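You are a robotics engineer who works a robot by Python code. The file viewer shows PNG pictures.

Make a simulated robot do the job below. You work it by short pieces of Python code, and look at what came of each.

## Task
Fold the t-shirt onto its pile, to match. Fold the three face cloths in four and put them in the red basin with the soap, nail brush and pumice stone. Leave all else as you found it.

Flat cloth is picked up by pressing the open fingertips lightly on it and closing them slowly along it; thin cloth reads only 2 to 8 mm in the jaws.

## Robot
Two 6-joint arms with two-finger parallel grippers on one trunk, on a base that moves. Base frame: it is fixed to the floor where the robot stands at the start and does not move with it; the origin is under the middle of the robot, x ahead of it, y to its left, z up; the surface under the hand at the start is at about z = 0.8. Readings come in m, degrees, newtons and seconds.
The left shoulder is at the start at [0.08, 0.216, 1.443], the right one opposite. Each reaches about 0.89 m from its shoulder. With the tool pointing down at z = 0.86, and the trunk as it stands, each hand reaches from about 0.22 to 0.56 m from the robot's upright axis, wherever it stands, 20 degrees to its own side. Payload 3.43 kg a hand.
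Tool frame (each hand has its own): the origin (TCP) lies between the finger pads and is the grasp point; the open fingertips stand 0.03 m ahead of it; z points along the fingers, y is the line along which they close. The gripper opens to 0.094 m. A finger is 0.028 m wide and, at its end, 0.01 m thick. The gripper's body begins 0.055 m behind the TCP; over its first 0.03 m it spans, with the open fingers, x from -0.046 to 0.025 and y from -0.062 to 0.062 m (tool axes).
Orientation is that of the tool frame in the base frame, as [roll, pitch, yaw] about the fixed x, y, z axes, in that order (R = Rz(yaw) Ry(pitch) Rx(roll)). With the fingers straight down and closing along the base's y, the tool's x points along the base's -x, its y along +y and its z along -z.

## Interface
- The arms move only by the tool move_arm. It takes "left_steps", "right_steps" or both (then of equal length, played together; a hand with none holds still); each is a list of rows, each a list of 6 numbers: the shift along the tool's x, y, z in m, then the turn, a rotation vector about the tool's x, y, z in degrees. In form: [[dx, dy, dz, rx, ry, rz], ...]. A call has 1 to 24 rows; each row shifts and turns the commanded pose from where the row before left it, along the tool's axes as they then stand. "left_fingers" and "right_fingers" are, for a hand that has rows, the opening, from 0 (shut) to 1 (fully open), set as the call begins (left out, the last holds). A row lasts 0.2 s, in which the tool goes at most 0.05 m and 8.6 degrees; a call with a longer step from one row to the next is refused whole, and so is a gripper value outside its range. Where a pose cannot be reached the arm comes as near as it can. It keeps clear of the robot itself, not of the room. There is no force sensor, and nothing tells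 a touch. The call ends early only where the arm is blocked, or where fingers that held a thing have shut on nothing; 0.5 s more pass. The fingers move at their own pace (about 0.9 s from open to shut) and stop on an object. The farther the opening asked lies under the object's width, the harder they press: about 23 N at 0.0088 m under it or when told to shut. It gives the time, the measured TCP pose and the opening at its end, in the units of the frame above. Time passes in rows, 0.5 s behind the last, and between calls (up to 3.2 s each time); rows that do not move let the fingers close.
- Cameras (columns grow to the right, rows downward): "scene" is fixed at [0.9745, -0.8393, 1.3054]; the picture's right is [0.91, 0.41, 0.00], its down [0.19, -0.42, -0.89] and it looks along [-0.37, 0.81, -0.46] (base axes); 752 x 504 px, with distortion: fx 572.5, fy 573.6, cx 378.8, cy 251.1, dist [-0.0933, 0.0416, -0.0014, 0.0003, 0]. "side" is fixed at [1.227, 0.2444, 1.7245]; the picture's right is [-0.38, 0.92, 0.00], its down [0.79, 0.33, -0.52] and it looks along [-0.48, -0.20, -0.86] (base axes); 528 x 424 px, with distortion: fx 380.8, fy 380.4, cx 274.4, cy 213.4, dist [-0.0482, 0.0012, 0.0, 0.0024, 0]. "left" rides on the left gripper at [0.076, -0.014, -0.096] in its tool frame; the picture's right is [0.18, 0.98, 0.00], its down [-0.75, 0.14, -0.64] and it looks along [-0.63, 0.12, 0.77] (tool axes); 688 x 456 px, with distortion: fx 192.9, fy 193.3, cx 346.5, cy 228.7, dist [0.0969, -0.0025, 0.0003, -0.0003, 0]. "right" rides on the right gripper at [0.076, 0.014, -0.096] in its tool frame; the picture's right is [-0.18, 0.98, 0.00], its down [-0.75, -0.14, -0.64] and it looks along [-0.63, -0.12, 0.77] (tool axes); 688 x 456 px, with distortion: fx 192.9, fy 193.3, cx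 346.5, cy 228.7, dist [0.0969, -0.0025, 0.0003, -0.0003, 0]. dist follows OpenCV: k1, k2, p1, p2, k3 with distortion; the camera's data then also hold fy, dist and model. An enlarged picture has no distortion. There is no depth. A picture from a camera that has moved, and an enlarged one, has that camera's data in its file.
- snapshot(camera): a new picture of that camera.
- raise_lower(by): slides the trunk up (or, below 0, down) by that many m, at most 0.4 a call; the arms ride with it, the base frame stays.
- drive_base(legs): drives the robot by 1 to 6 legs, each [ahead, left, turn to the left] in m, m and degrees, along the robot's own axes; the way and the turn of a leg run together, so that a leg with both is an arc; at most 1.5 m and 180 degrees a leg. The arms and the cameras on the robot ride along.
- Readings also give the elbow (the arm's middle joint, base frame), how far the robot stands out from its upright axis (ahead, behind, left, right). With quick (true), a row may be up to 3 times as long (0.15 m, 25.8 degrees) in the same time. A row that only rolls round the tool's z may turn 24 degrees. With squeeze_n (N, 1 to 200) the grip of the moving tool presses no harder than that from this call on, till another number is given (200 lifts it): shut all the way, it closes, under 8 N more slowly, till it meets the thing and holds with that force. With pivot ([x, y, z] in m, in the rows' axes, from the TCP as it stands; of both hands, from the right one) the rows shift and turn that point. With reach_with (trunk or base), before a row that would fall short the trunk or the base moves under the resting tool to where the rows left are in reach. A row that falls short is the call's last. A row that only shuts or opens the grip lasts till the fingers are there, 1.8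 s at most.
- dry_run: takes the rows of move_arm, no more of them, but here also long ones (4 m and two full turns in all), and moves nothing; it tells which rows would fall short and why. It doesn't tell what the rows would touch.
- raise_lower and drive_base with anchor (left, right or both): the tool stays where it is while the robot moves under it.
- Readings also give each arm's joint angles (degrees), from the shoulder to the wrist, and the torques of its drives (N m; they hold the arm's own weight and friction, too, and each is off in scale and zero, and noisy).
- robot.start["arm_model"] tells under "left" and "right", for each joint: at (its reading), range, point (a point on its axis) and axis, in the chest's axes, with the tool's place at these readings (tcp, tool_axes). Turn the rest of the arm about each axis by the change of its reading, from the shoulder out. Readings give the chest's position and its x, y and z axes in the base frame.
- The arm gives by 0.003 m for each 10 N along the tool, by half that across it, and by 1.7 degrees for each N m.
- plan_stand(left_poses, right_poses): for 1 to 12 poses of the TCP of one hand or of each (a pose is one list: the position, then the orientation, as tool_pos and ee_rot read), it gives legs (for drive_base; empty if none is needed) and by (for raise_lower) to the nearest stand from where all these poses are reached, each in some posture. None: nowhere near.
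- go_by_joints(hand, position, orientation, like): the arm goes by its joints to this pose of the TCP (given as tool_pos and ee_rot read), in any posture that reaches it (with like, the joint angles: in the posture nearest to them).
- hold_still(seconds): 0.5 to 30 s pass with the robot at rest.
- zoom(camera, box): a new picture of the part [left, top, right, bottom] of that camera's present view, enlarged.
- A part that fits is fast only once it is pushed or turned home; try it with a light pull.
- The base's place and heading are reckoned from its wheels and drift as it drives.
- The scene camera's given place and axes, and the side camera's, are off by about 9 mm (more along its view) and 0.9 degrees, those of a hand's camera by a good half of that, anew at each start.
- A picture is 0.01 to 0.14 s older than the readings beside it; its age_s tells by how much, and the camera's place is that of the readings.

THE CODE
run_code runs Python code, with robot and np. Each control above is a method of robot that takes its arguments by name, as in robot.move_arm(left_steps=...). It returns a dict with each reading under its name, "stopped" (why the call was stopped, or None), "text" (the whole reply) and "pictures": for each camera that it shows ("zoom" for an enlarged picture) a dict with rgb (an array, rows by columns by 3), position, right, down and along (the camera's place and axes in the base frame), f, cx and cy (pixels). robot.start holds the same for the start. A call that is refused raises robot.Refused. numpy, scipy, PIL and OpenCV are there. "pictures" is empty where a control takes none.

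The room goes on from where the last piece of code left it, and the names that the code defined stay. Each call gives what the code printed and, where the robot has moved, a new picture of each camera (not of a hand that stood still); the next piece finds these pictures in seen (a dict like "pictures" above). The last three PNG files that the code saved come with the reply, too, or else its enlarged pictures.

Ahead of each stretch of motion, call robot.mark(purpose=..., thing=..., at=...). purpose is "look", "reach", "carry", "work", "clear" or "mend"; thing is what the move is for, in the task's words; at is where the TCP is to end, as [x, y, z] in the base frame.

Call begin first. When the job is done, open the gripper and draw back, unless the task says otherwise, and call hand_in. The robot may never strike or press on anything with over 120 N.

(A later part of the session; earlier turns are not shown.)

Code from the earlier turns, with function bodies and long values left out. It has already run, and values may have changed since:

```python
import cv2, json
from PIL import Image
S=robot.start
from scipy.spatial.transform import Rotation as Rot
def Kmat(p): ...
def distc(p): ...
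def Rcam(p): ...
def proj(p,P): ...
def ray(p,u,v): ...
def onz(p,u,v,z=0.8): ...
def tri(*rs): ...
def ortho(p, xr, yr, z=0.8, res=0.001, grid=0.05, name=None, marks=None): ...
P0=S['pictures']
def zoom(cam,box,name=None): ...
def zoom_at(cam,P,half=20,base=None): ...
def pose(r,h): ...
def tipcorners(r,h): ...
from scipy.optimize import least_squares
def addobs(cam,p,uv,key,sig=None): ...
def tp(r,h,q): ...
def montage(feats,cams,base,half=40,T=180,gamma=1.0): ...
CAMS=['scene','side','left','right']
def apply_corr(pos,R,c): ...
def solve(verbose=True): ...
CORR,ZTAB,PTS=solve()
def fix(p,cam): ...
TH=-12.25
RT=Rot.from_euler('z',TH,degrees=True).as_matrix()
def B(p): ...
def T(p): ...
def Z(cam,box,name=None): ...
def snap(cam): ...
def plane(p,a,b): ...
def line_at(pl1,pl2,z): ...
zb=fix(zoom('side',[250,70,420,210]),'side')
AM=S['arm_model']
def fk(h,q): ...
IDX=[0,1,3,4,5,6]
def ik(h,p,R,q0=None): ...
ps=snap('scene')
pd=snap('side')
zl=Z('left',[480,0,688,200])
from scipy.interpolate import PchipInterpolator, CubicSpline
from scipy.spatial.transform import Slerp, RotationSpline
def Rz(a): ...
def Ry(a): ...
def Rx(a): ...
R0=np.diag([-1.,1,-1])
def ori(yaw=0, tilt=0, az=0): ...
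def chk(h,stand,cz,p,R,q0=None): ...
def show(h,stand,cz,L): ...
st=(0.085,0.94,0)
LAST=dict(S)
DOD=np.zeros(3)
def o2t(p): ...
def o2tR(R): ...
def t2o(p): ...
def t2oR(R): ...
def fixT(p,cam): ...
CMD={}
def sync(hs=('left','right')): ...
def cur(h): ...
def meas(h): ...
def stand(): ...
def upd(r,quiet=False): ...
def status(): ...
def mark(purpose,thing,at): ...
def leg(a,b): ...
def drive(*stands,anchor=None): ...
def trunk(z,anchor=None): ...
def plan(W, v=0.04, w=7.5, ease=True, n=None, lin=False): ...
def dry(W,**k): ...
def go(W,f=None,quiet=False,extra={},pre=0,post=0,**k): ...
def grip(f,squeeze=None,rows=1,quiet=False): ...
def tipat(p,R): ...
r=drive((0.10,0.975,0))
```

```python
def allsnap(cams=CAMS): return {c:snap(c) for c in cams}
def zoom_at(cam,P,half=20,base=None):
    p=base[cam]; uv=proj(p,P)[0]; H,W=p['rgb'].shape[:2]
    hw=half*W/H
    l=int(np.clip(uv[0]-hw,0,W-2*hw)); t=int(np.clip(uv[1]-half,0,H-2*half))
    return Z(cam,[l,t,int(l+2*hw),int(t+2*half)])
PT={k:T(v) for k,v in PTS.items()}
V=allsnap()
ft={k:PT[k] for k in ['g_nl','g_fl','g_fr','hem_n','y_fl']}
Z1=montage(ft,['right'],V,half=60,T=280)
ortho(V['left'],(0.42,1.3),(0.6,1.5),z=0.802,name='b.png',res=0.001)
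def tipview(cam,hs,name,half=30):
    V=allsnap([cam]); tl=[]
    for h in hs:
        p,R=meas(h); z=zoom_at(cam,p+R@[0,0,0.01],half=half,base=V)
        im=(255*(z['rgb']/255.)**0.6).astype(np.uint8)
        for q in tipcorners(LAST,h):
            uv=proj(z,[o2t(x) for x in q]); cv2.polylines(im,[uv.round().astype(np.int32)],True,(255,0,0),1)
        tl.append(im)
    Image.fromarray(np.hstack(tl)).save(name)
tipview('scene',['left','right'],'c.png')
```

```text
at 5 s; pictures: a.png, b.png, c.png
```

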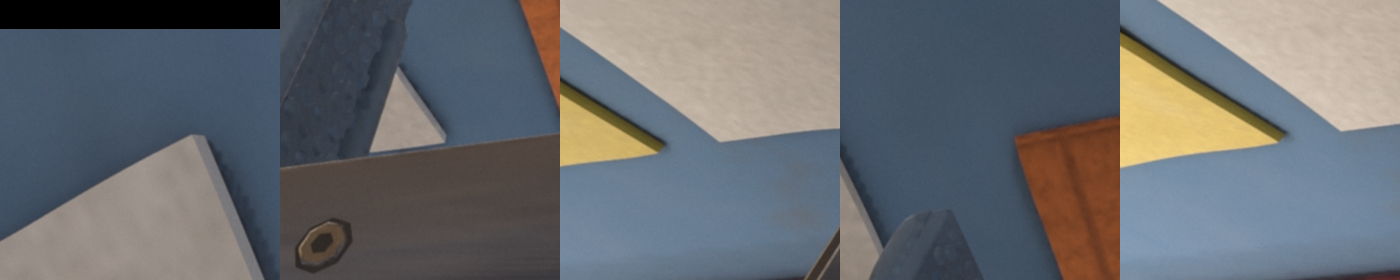

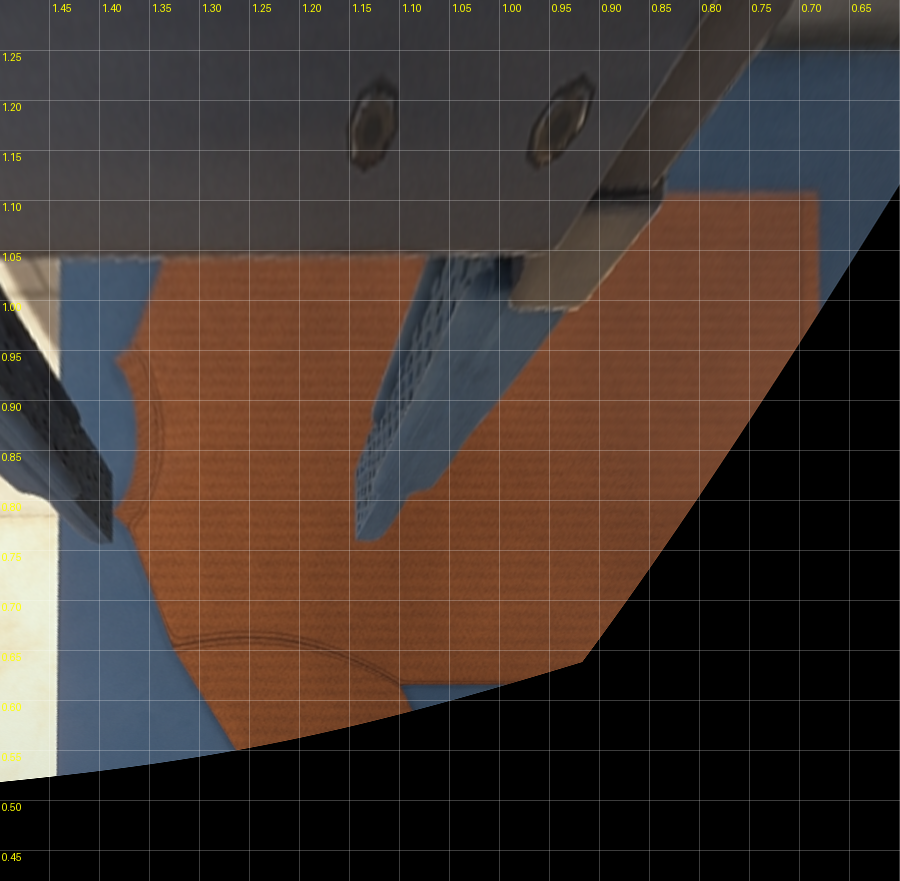

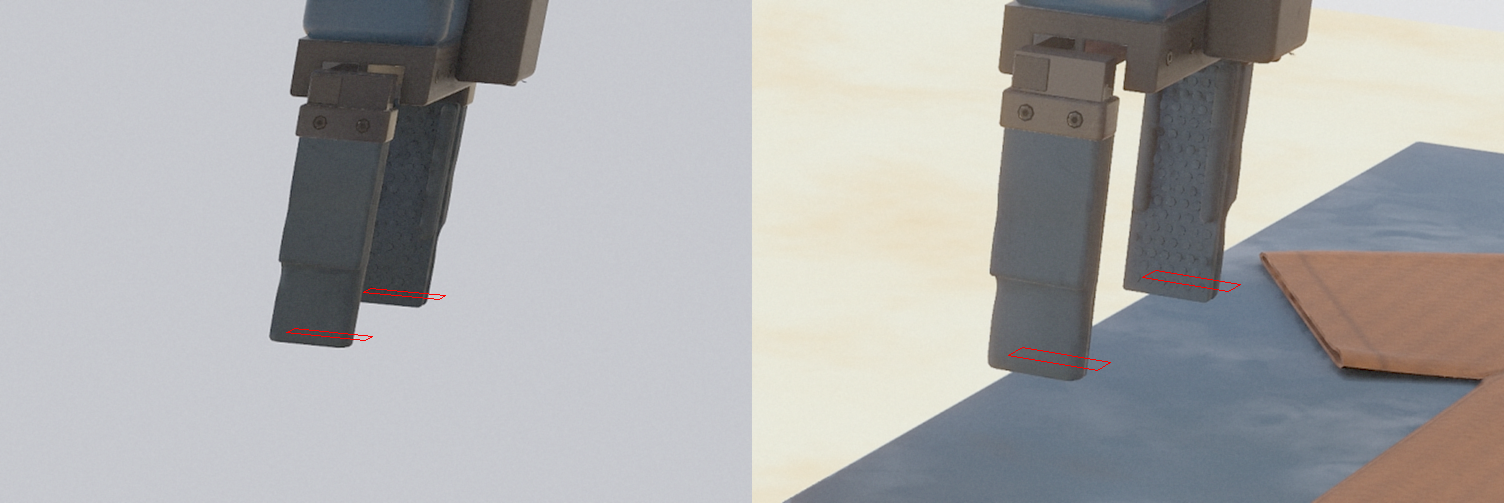

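```python
def register(pairs,rot_sig=0.5):
    # pairs: (seen xy in the present table-frame estimate, true xy)
    global DOD
    A=np.array([a[:2] for a,b in pairs]);Bq=np.array([b[:2] for a,b in pairs]); c=A.mean(0)
    def f(x): return np.r_[(((A-c)@Rz(x[2])[:2,:2].T+c+x[:2]-Bq)/0.001).ravel(),x[2]/rot_sig]
    s=least_squares(f,np.zeros(3)); x=s.x
    t=Rz(x[2])[:2,:2]@(DOD[:2]-c)+c+x[:2]
    DOD=np.array([t[0],t[1],DOD[2]+x[2]]); print('shift',x.round(4),'res mm',s.fun[:-1].round(1),'DOD',DOD)
pairs=[]
for k,uv in {'g_nl':(190,135),'g_fl':(161,143),'g_fr':(159,142),'hem_n':(175,139),'y_fl':(161,143)}.items():
    z=Z1['right',k]; P=onz(z,*(np.array(uv)+z['off']),PT[k][2]); print(k,P,PT[k],((P-PT[k])*1000).round(1)); pairs.append((P,PT[k]))
register(pairs)
V=allsnap()
ortho(V['left'],(0.42,1.3),(0.9,1.5),z=0.802,name='a.png',res=0.001)
ortho(V['right'],(0.42,1.0),(0.4,1.2),z=0.802,name='b.png',res=0.001)
tipview('scene',['left','right'],'c.png')
status()
```

```text
g_nl [0.497  0.6336 0.8036] [0.4958 0.6229 0.8036] [ 1.2 10.7  0. ]
g_fl [0.7921 0.6243 0.8033] [0.7883 0.6154 0.8033] [3.8 8.9 0. ]
g_fr [0.7895 0.3416 0.8034] [0.786  0.334  0.8034] [3.5 7.6 0. ]
hem_n [0.6178 0.6853 0.8013] [0.616  0.6743 0.8013] [ 1.9 11.   0. ]
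y_fl [0.793  0.3047 0.8034] [0.7889 0.2962 0.8034] [4.1 8.5 0. ]
shift [-0.0029 -0.0093  0.0136] res mm [-1.7  1.3  0.8 -0.4  0.6 -1.7 -1.1  1.7  1.3 -0.8] DOD [-0.0028 -0.0095  0.0136]
t=5.3 stand [0.092 0.968 0.564] chest z 1.442
  left [0.6688 1.241  1.0244] off mm [0. 0. 0.] deg 0.0 grip 0.094 q [   6.    26.7   87.     0.  -113.8   -6. ] tq [ 0.84 16.09  6.36 -0.07  0.    0.  ] el [0.37 1.21 1.13]
  right [0.6013 0.7414 0.9303] off mm [0. 0. 0.] deg 0.0 grip 0.094 q [   2.    11.8   92.2    0.  -103.9   -2. ] tq [ 0.68 12.13  8.24 -0.01 -0.12 -0.27] el [0.28 0.75 1.09]
at 5 s; pictures: a.png, b.png, c.png
```

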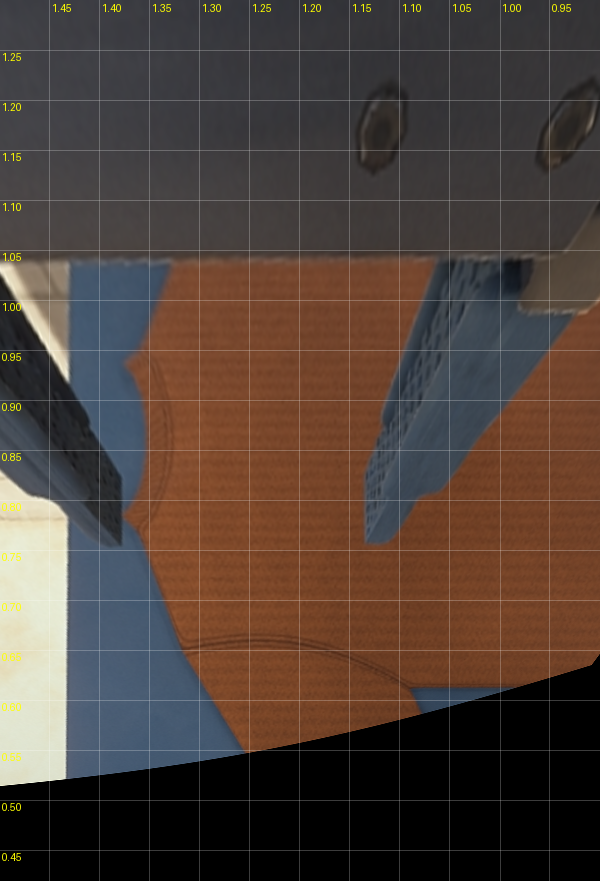

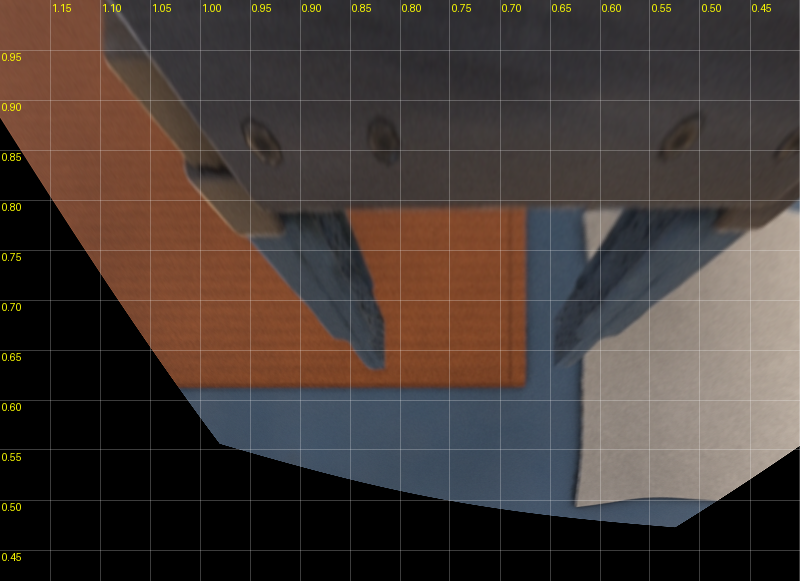

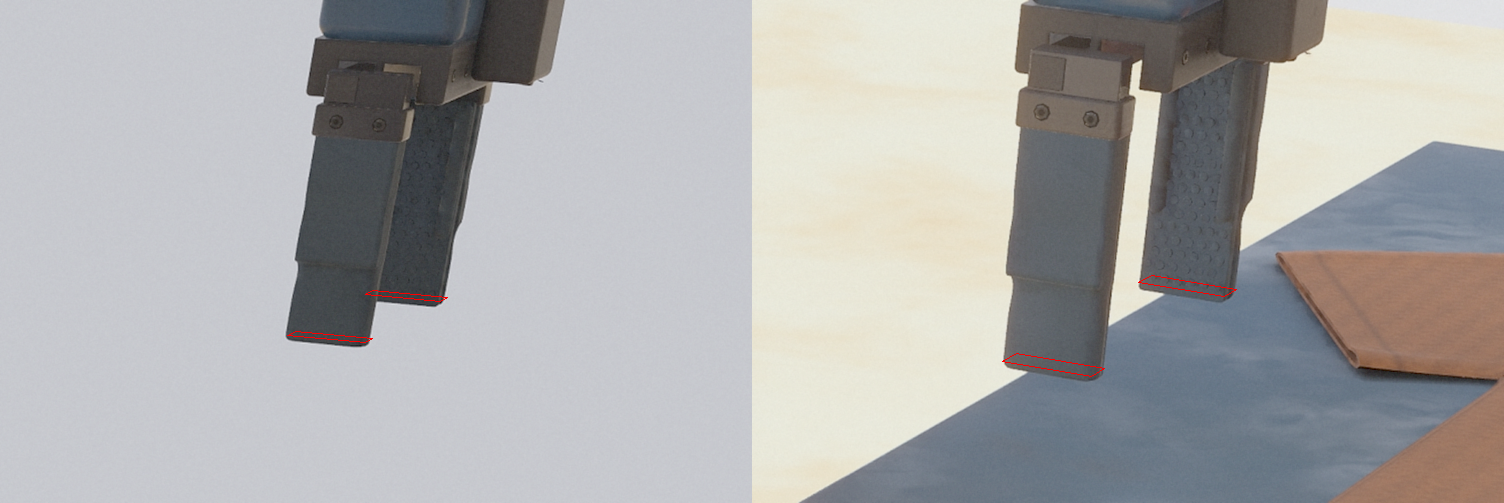

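```python
W={'left':[((0.514,1.20,0.875),ori(-90))],'right':[((0.641,0.702,0.875),ori(90))]}
dry(W)
mark('reach','t-shirt',(0.514,1.20,0.829))
go(W,f={'left':0.042,'right':0.042})
V=allsnap()
def tipsxy(h):
    return [o2t(x) for q in tipcorners(LAST,h) for x in q]
ortho(V['left'],(0.42,0.8),(1.0,1.4),z=0.802,name='a.png',res=0.0005,marks=tipsxy('left'))
ortho(V['right'],(0.5,0.85),(0.55,0.9),z=0.802,name='b.png',res=0.0005,marks=tipsxy('right'))
```

```text
14 rows: every row is in reach
t=8.4 stand [0.092 0.968 0.564] chest z 1.442
  left [0.5134 1.2006 0.8746] off mm [-0.6  0.6 -0.4] deg 0.1 grip 0.0419 q [  2.   -2.2  99.   -0.1 -96.8 -92.4] tq [ 0.56  8.07  6.69  0.   -0.09  0.05] el [0.19 1.19 1.08]
  right [0.6414 0.703  0.8752] off mm [0.4 1.  0.2] deg 0.3 grip 0.0419 q [  6.6  18.8  72.3  -0.3 -91.2 -96.2] tq [ 1.13 14.19  8.   -0.01 -0.19 -0.27] el [0.32 0.74 1.11]
at 8 s; pictures: scene, right, left, side, a.png, b.png
```

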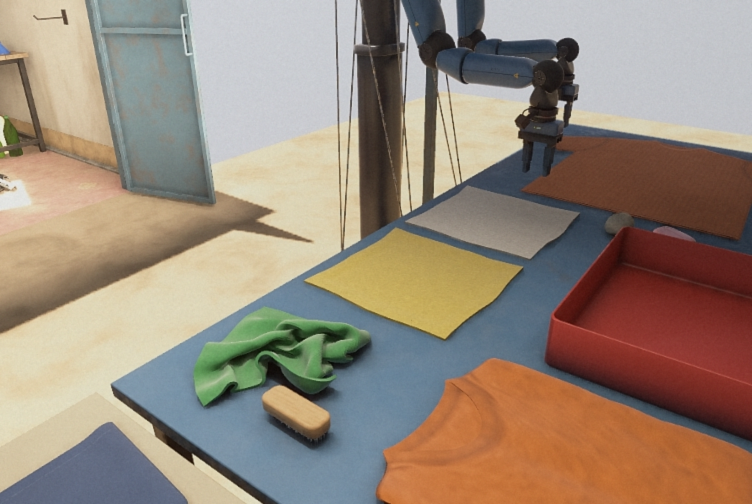

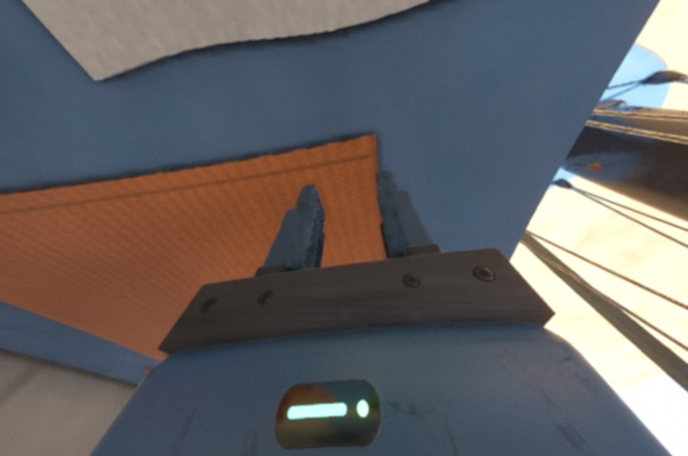

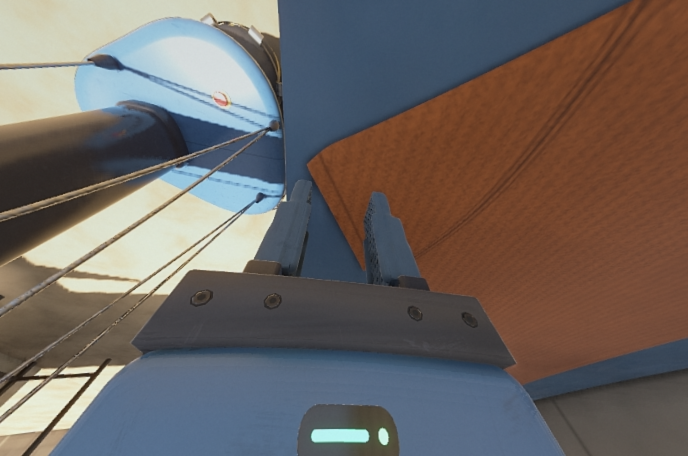

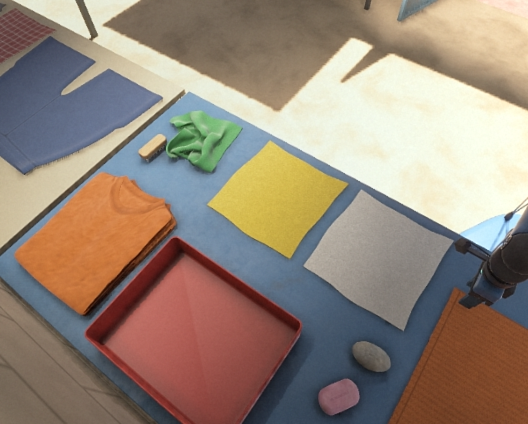

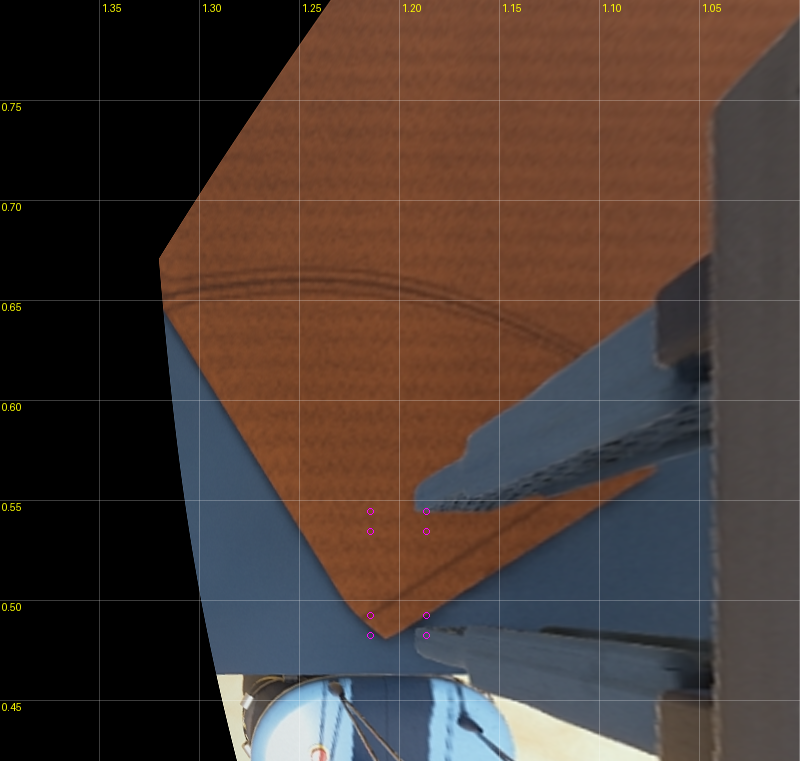

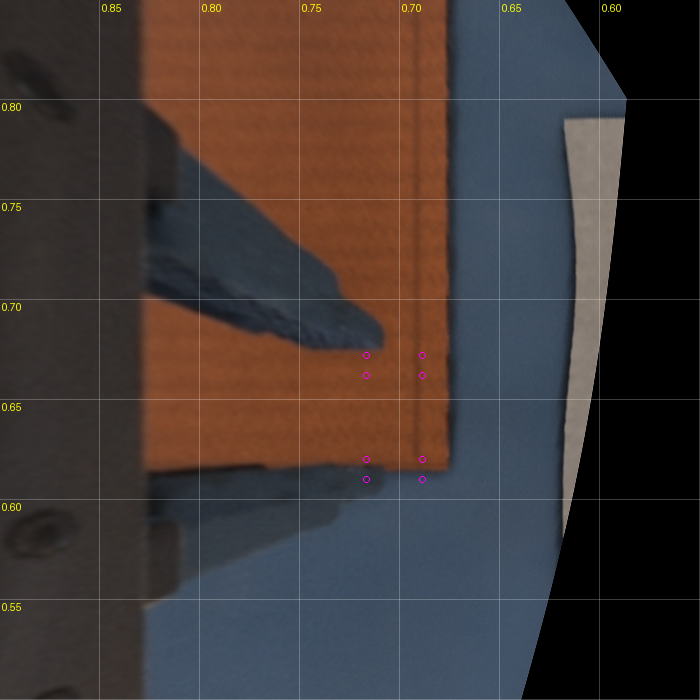

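```python
mark('reach','t-shirt',(0.515,1.206,0.829))
go({'left':[((0.515,1.206,0.838),ori(-90)),((0.515,1.206,0.829),ori(-90))],'right':[((0.643,0.702,0.838),ori(90)),((0.643,0.702,0.829),ori(90))]},v=0.015)
V=allsnap()
a=zoom_at('scene',meas('right')[0]-[0,0,0.02],half=28,base=V); Image.fromarray(a['rgb']).save('a.png')
```

```text
t=9.9 stand [0.092 0.968 0.564] chest z 1.442
  left [0.5147 1.2067 0.8323] off mm [-0.3  0.7  3.3] deg 0.3 grip 0.0419 q [  3.1  -1.3  90.3   0.  -88.9 -93.3] tq [ 1.21  5.63  4.43 -0.01  0.27 -0.06] el [0.2  1.19 1.08]
  right [0.6432 0.703  0.8323] off mm [0.2 1.  3.3] deg 0.4 grip 0.0417 q [  6.6  20.7  61.5  -0.3 -82.  -96. ] tq [ 0.78 11.28  6.12 -0.16 -0.01 -0.29] el [0.34 0.74 1.12]
at 10 s; pictures: scene, right, left, side, a.png
```

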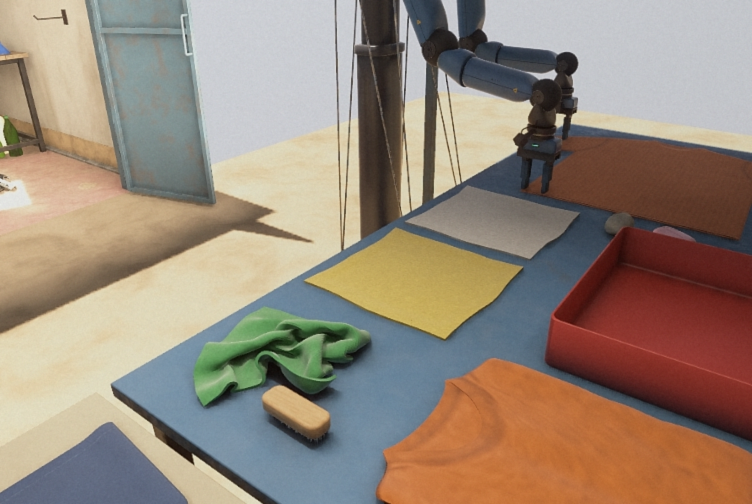

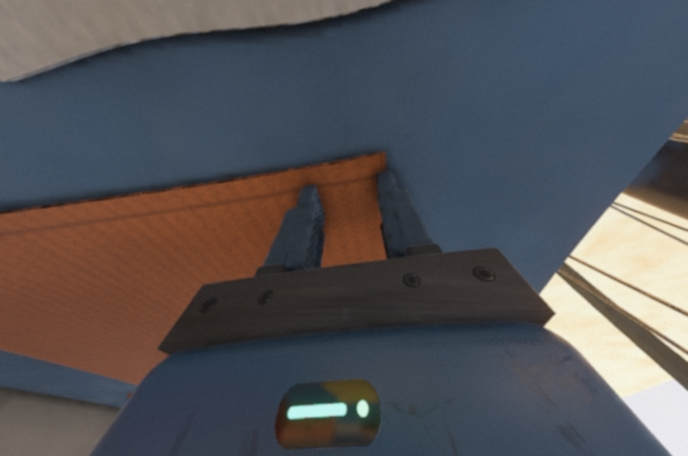

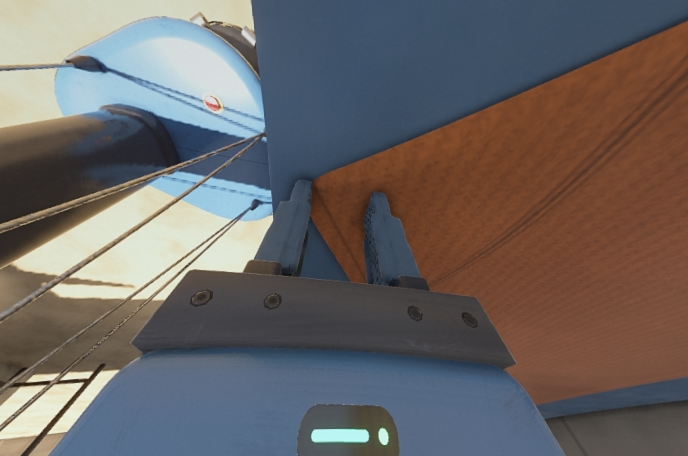

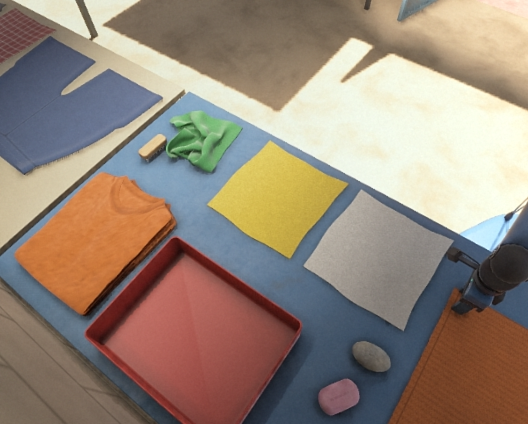

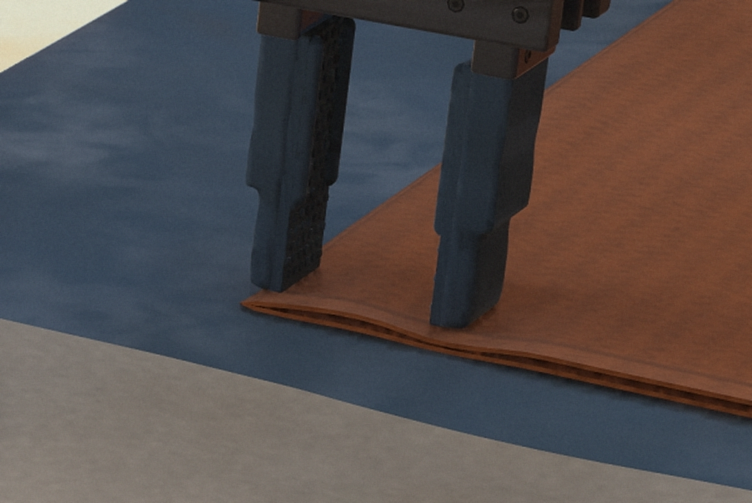

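```python
mark('reach','t-shirt',(0.515,1.206,0.829))
r=grip({'left':0,'right':0},squeeze=7.5)
print(r['text'][:200])
V=allsnap()
a=zoom_at('scene',meas('right')[0]-[0,0,0.02],half=28,base=V); Image.fromarray(a['rgb']).save('a.png')
a=zoom_at('left',meas('left')[0]-[0,0,0.02],half=60,base=V); Image.fromarray(a['rgb']).save('b.png')
```

```text
t=13.2 stand [0.092 0.968 0.564] chest z 1.442
  left [0.5156 1.2065 0.8325] off mm [0.6 0.5 3.5] deg 0.3 grip 0.0047 q [  3.1  -1.4  90.4   0.1 -88.8 -93.6] tq [ 0.56  5.36  3.21  0.    0.08 -0.01] el [0.2  1.19 1.08]
  right [0.6434 0.7028 0.8325] off mm [0.4 0.8 3.5] deg 0.3 grip 0.0052 q [  6.6  20.6  61.7  -0.2 -82.1 -96.1] tq [ 0.43 11.71  5.14 -0.1  -0.23 -0.22] el [0.34 0.74 1.12]
time_s: 13.2
left_tool_pos: [0.7648, 1.0782, 0.8325]
left_ee_rot: [179.7, 0.1, 77.7]
left_grip_width: 0.0047
left_joint angles: [3.1, -1.4, 0.0, 90.4, 0.1, -88.8, -93.6]
left_joint torques: [0.56, 5.3
at 13 s; pictures: scene, right, left, side, a.png, b.png
```

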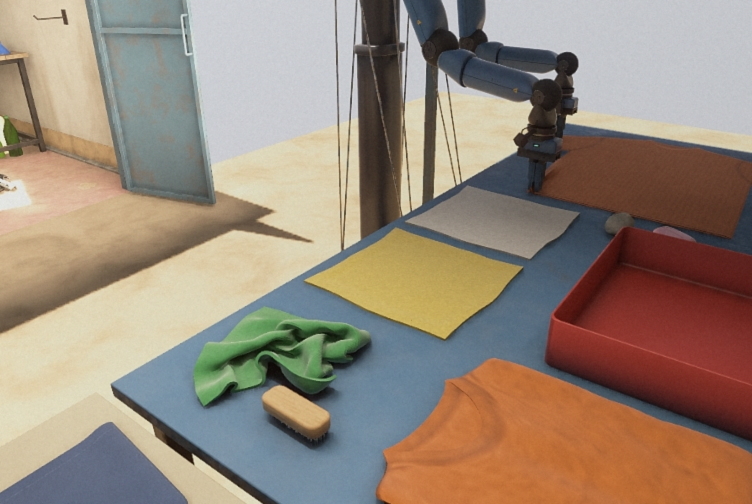

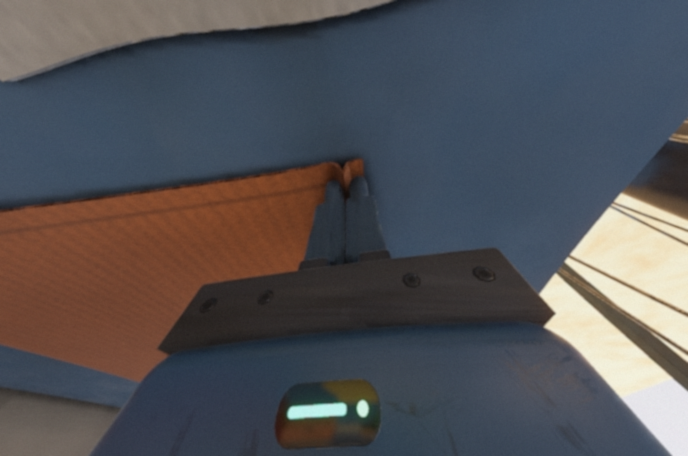

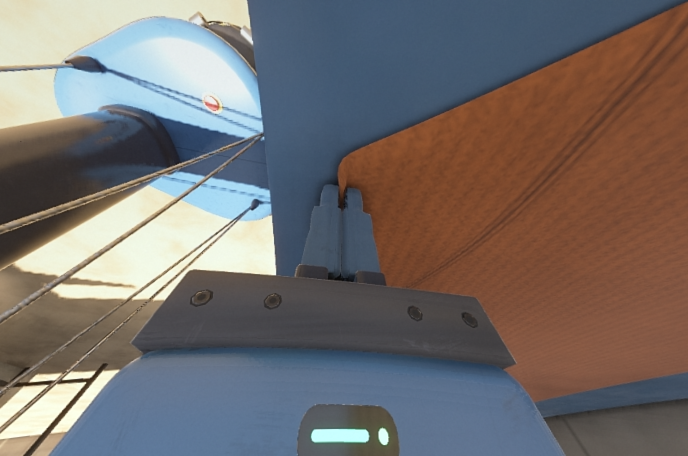

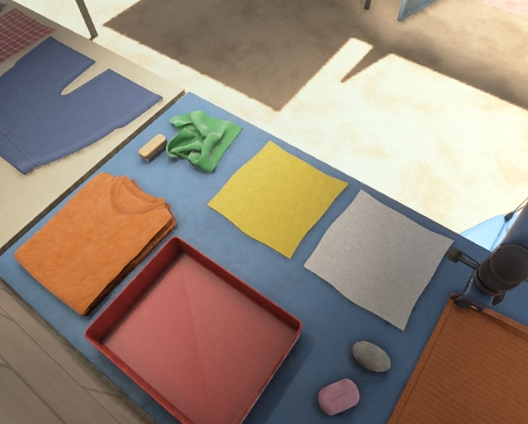

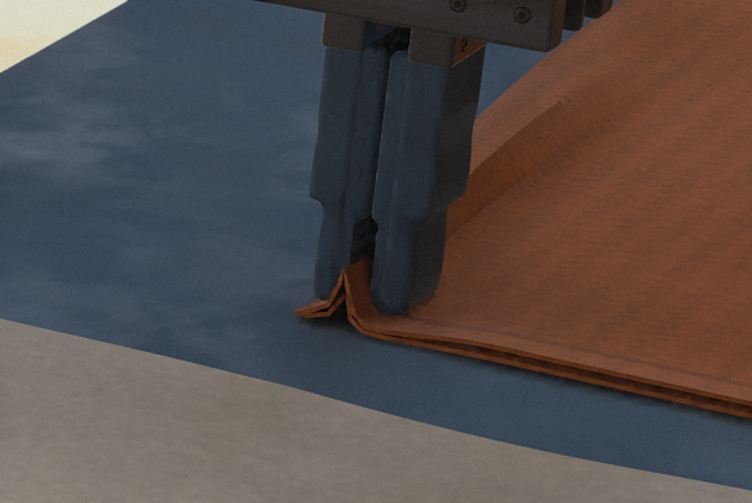

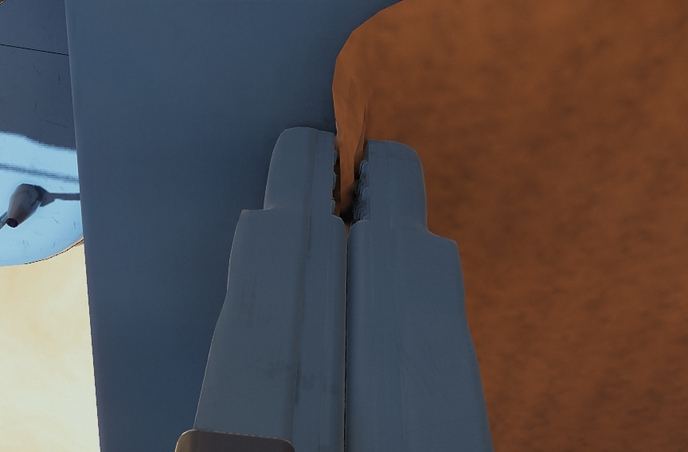

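```python
W={'left':[((0.505,1.207,0.842),ori(-90)),((0.40,1.219,0.845),ori(-90)),((0.302,1.231,0.845),ori(-90))],
   'right':[((0.633,0.703,0.842),ori(90)),((0.528,0.715,0.845),ori(90)),((0.430,0.727,0.845),ori(90))]}
r=dry(W,v=0.025)
if 'every row' in r['text']:
    mark('work','t-shirt',(0.302,1.231,0.845))
    go(W,v=0.025,extra={'squeeze_n':200})
    zs=Z('scene',[480,100,752,260],'b.png')
    ortho(zs,(0.25,1.15),(0.6,1.5),z=0.803,name='a.png',res=0.001)
```

```text
10 rows: left hand would fall short: row 9, 10 (row 9: the arm would meet the robot's body; short by 0.005 m and 0.0 degrees; no clear posture reaches the last pose from here; it does with the base 0.071 m ahead and 0.071 to the left; it does with the tool turned by [3.0, 15.0, 0.0] degrees about the base axes; with reach_with the robot looks for a place from which the rows are in reach)
at 13 s; pictures: scene, side
```

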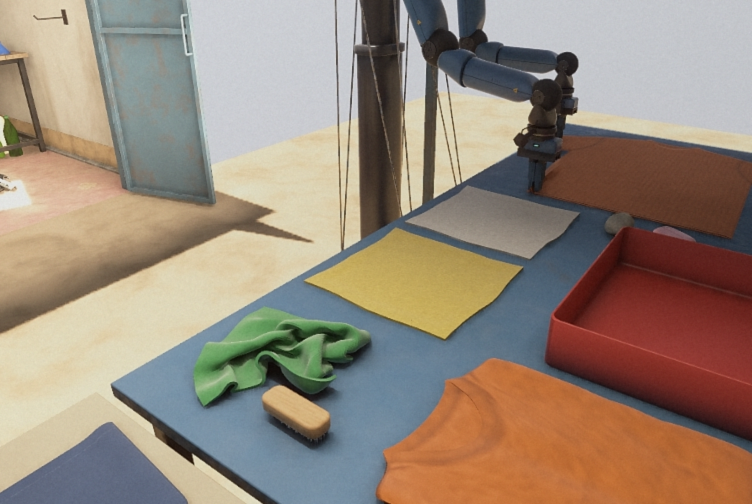

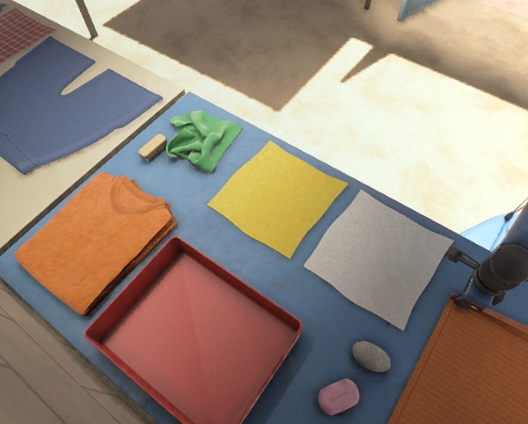

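```python
for tilt,dv in [(8,0.025),(12,0.025),(15,0.025),(8,0.0)]:
    Rl=ori(-90,tilt,180)
    W={'left':[((0.505,1.207,0.842),ori(-90)),(tipat((0.40,1.206+dv/2,0.815),ori(-90,tilt/2,180)),ori(-90,tilt/2,180)),(tipat((0.302,1.206+dv,0.815),Rl),Rl)],
       'right':[((0.633,0.703,0.842),ori(90)),((0.528,0.702+dv/2,0.845),ori(90)),((0.430,0.702+dv,0.845),ori(90))]}
    print(tilt,dv); r=dry(W,v=0.025)
```

```text
8 0.025
10 rows: every row is in reach
12 0.025
10 rows: every row is in reach
15 0.025
10 rows: every row is in reach
8 0.0
10 rows: every row is in reach
at 13 s; pictures: scene, side
```

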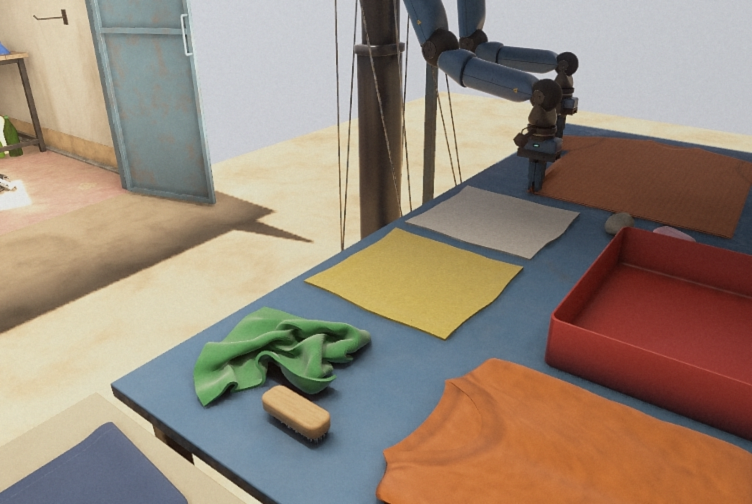

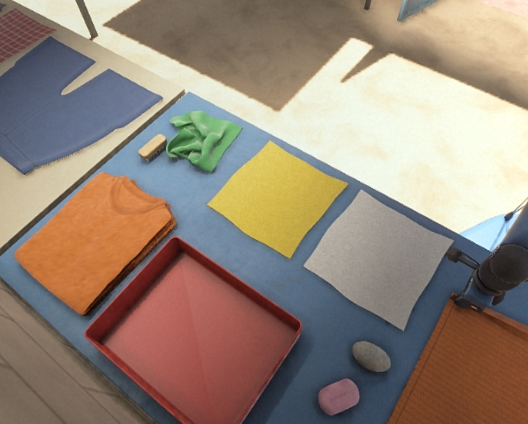

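```python
def wp(p,yaw,tilt=0,az=0): R=ori(yaw,tilt,az); return (tipat(p,R),R)   # waypoint by fingertip place
W={'left':[wp((0.505,1.207,0.812),-90),wp((0.40,1.2185,0.815),-90,5,180),wp((0.302,1.231,0.815),-90,10,180)],
   'right':[wp((0.633,0.703,0.812),90),wp((0.528,0.7145,0.815),90),wp((0.430,0.727,0.815),90)]}
mark('work','t-shirt',W['left'][-1][0])
go(W,v=0.025,extra={'squeeze_n':200})
zs=Z('scene',[440,100,752,260],'b.png')
ortho(zs,(0.25,1.15),(0.6,1.5),z=0.803,name='a.png',res=0.001)
```

```text
t=15.7 stand [0.092 0.968 0.564] chest z 1.442
  left [0.3076 1.2314 0.8445] off mm [ 0.4  0.4 -0. ] deg 0.2 grip 0.0042 q [  14.5  -27.8  114.    -2.6  -95.9 -105.2] tq [ 0.13  0.07  5.83 -0.19 -0.37  0.07] el [0.04 1.15 1.1 ]
  right [0.4304 0.7281 0.8455] off mm [0.4 1.1 0.5] deg 0.2 grip 0.0051 q [  6.1 -15.4 106.3  -0.2 -90.9 -95.6] tq [ 0.81  4.37  7.56 -0.11 -0.2  -0.26] el [0.11 0.76 1.08]
at 16 s; pictures: scene, right, left, side, b.png, a.png
```

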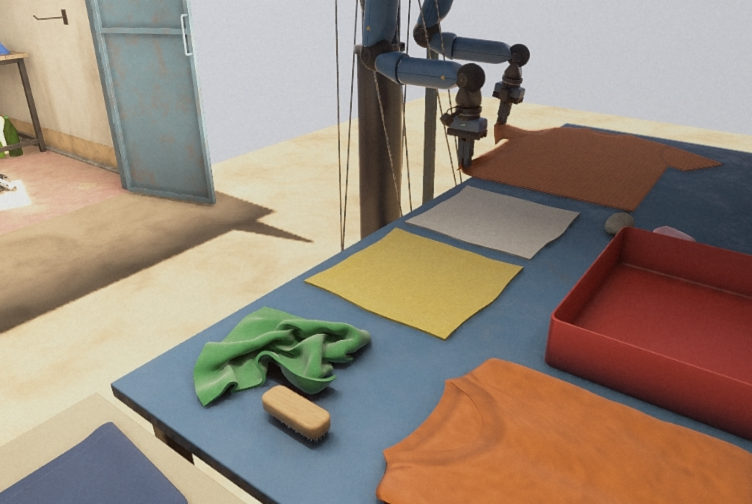

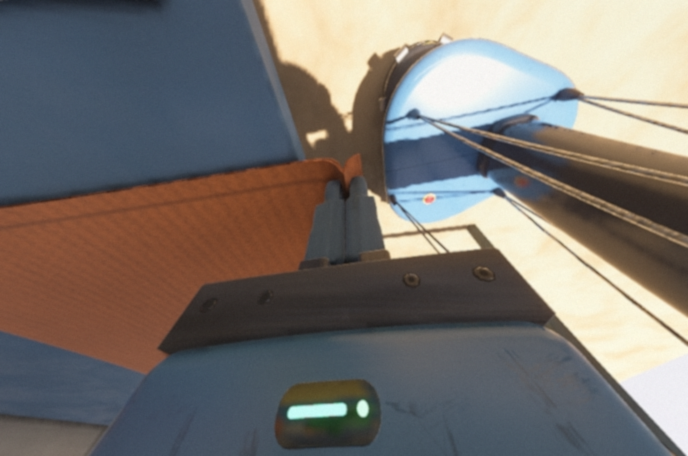

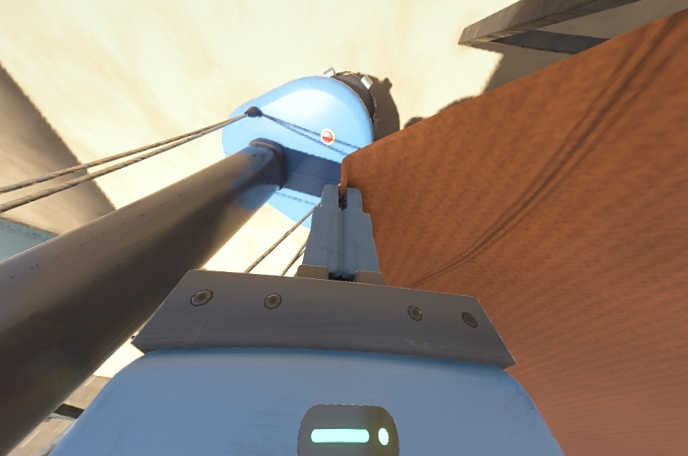

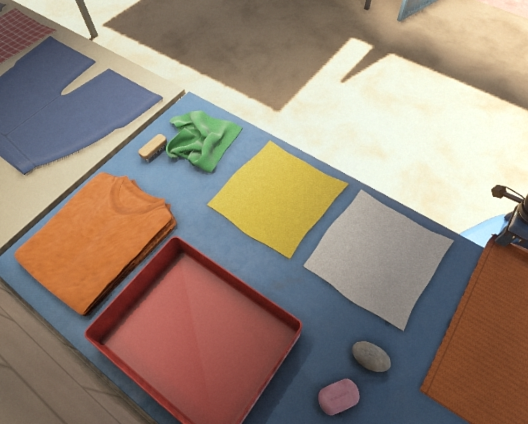

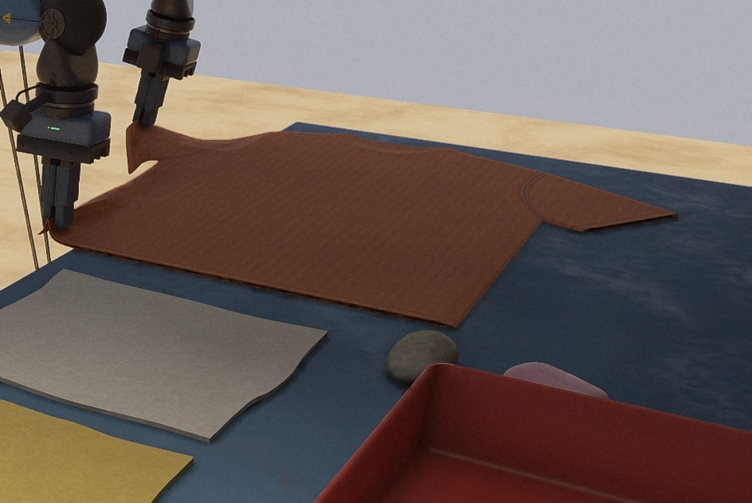

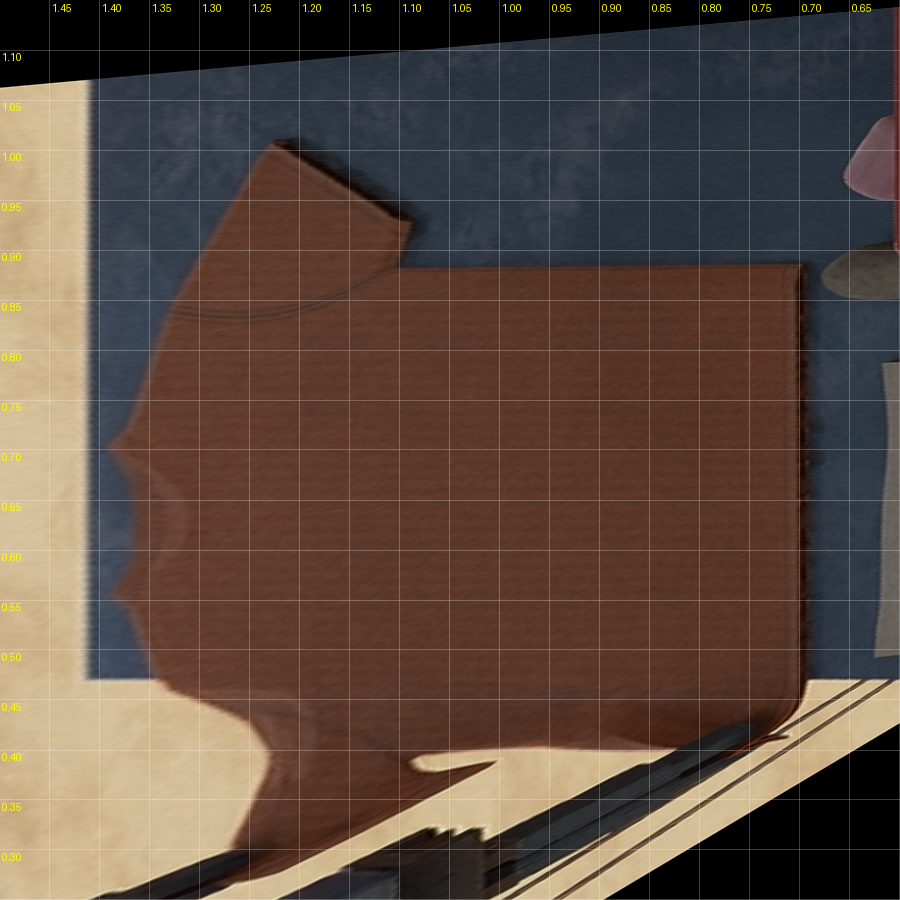

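```python
W={'left':[wp((0.36,1.231,0.90),-90,0,0),wp((0.45,1.231,0.955),-90,5,0),wp((0.54,1.231,0.945),-90,3,0),wp((0.62,1.231,0.885),-90,0,180),wp((0.672,1.231,0.815),-90,6,180)],
   'right':[wp((0.448,0.727,0.84),90),wp((0.482,0.727,0.858),90),wp((0.515,0.727,0.856),90,5,180),wp((0.54,0.727,0.838),90,15,180),wp((0.554,0.727,0.818),90,25,180)]}
r=dry(W,v=0.035)
if 'every row' in r['text']:
    mark('work','t-shirt',W['left'][-1][0])
    go(W,v=0.035)
    zs=Z('scene',[440,100,752,260],'b.png')
    ortho(zs,(0.4,1.1),(0.6,1.5),z=0.806,name='a.png',res=0.001)
    Z('scene',[465,140,585,220],'c.png')
```

```text
15 rows: every row is in reach
t=23.2 stand [0.092 0.968 0.564] chest z 1.442
  left [0.6744 1.2321 0.8449] off mm [-0.8  1.1  0.1] deg 0.3 grip 0.0042 q [  4.7  32.6  44.2  -0.3 -82.7 -95.3] tq [ 0.5  17.96  5.34 -0.07  0.01  0.05] el [0.4  1.21 1.16]
  right [0.5662 0.7276 0.8456] off mm [-0.4  0.6  0.4] deg 0.1 grip 0.0049 q [   3.7   22.5   57.7   -1.4 -105.1  -93.3] tq [ 0.52 15.12  7.01 -0.15 -0.51 -0.18] el [0.35 0.74 1.12]
at 24 s; pictures: scene, right, left, side, b.png, a.png, c.png
```

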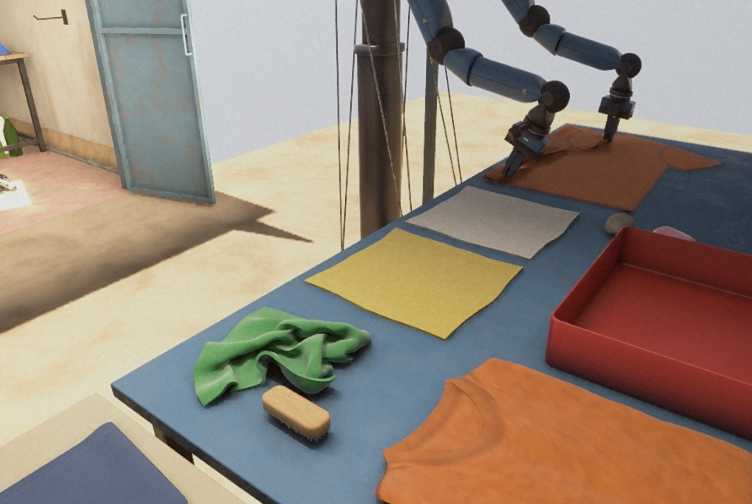

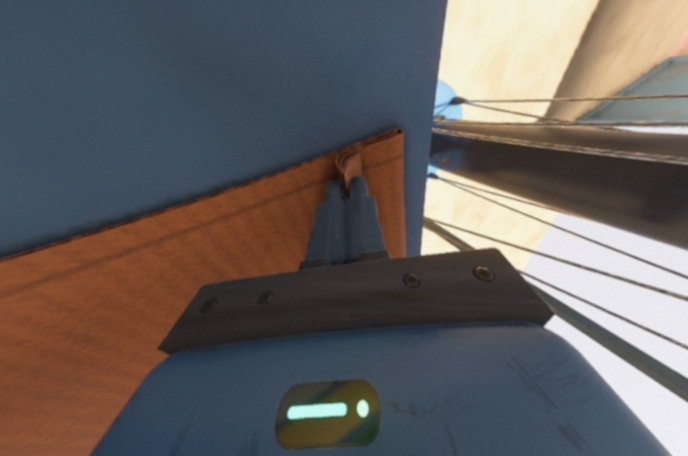

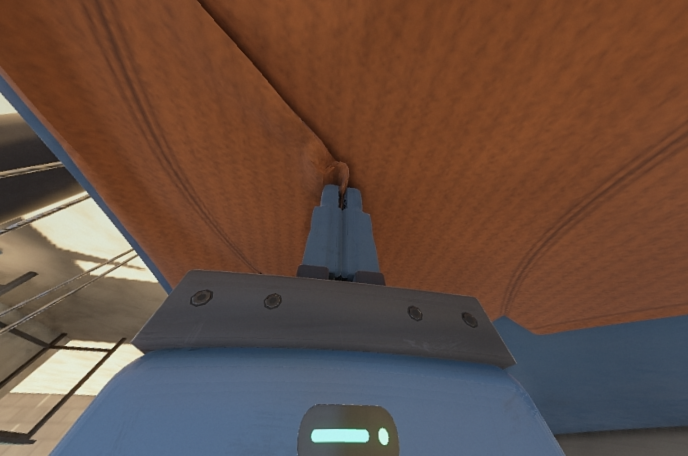

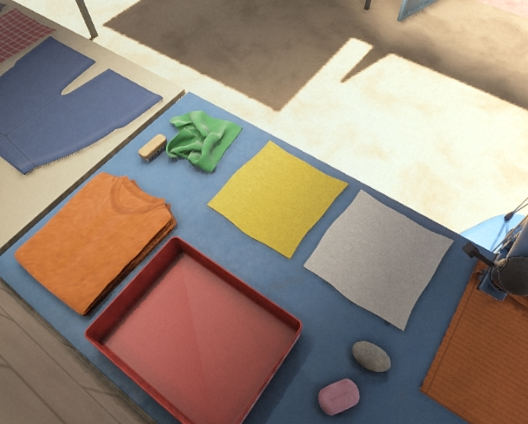

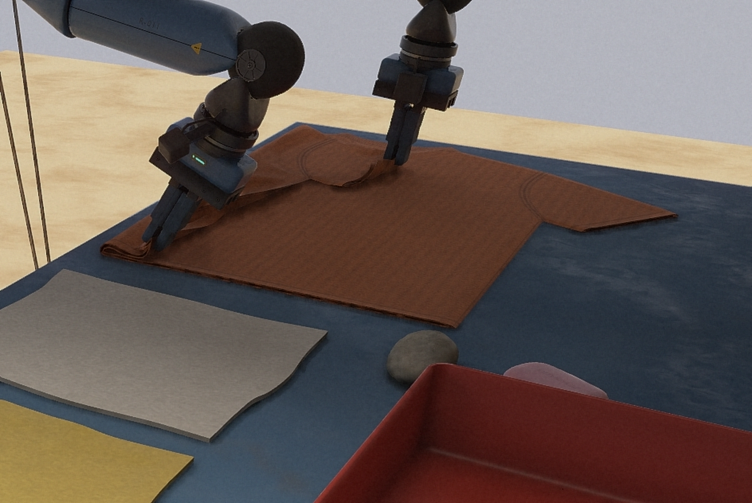

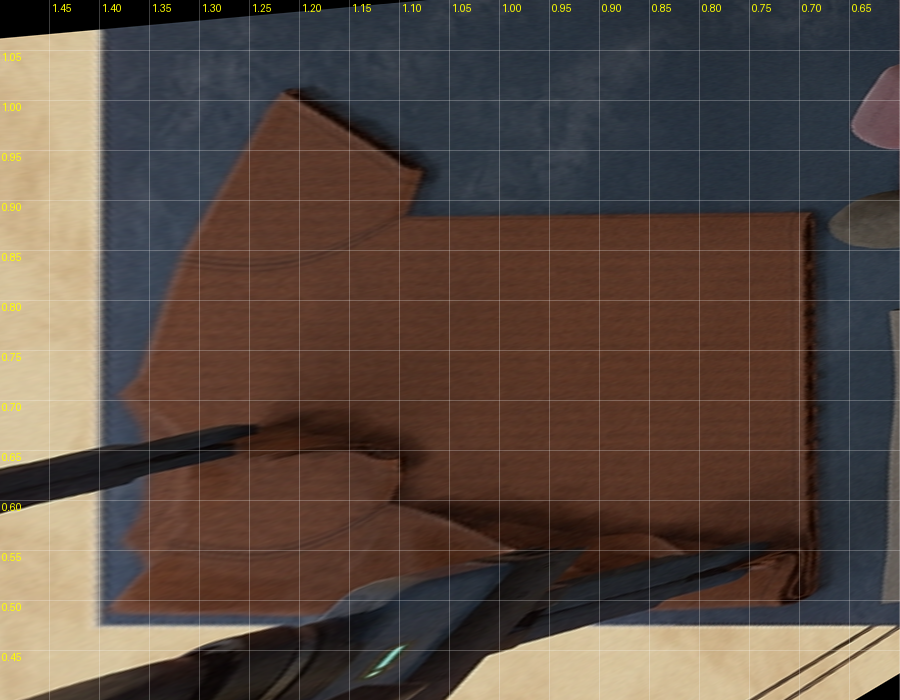

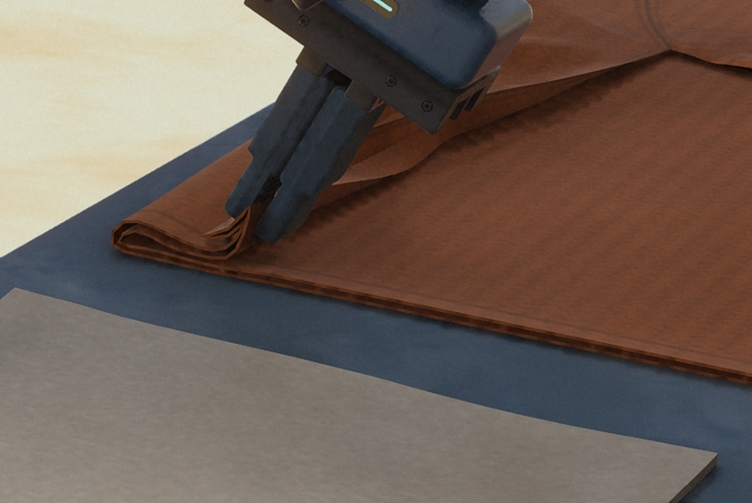

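```python
mark('clear','t-shirt',cur('left')[0])
grip({'left':0.03,'right':0.03})
Z('scene',[465,140,585,220],'c.png')
Z('scene',[555,110,655,176],'b.png')
```

```text
t=24.3 stand [0.092 0.968 0.564] chest z 1.442
  left [0.6749 1.232  0.8438] off mm [-0.2  1.  -1. ] deg 0.2 grip 0.0302 q [  4.7  32.7  43.9  -0.3 -82.6 -95.3] tq [ 0.27 17.28  5.86 -0.03 -0.17  0.06] el [0.4  1.21 1.16]
  right [0.5671 0.7276 0.8453] off mm [0.4 0.6 0.1] deg 0.1 grip 0.03 q [   3.7   22.5   57.7   -1.4 -105.1  -93.3] tq [ 0.36 14.64  7.03 -0.15 -0.6  -0.27] el [0.35 0.74 1.12]
at 25 s; pictures: scene, right, left, side, c.png, b.png
```

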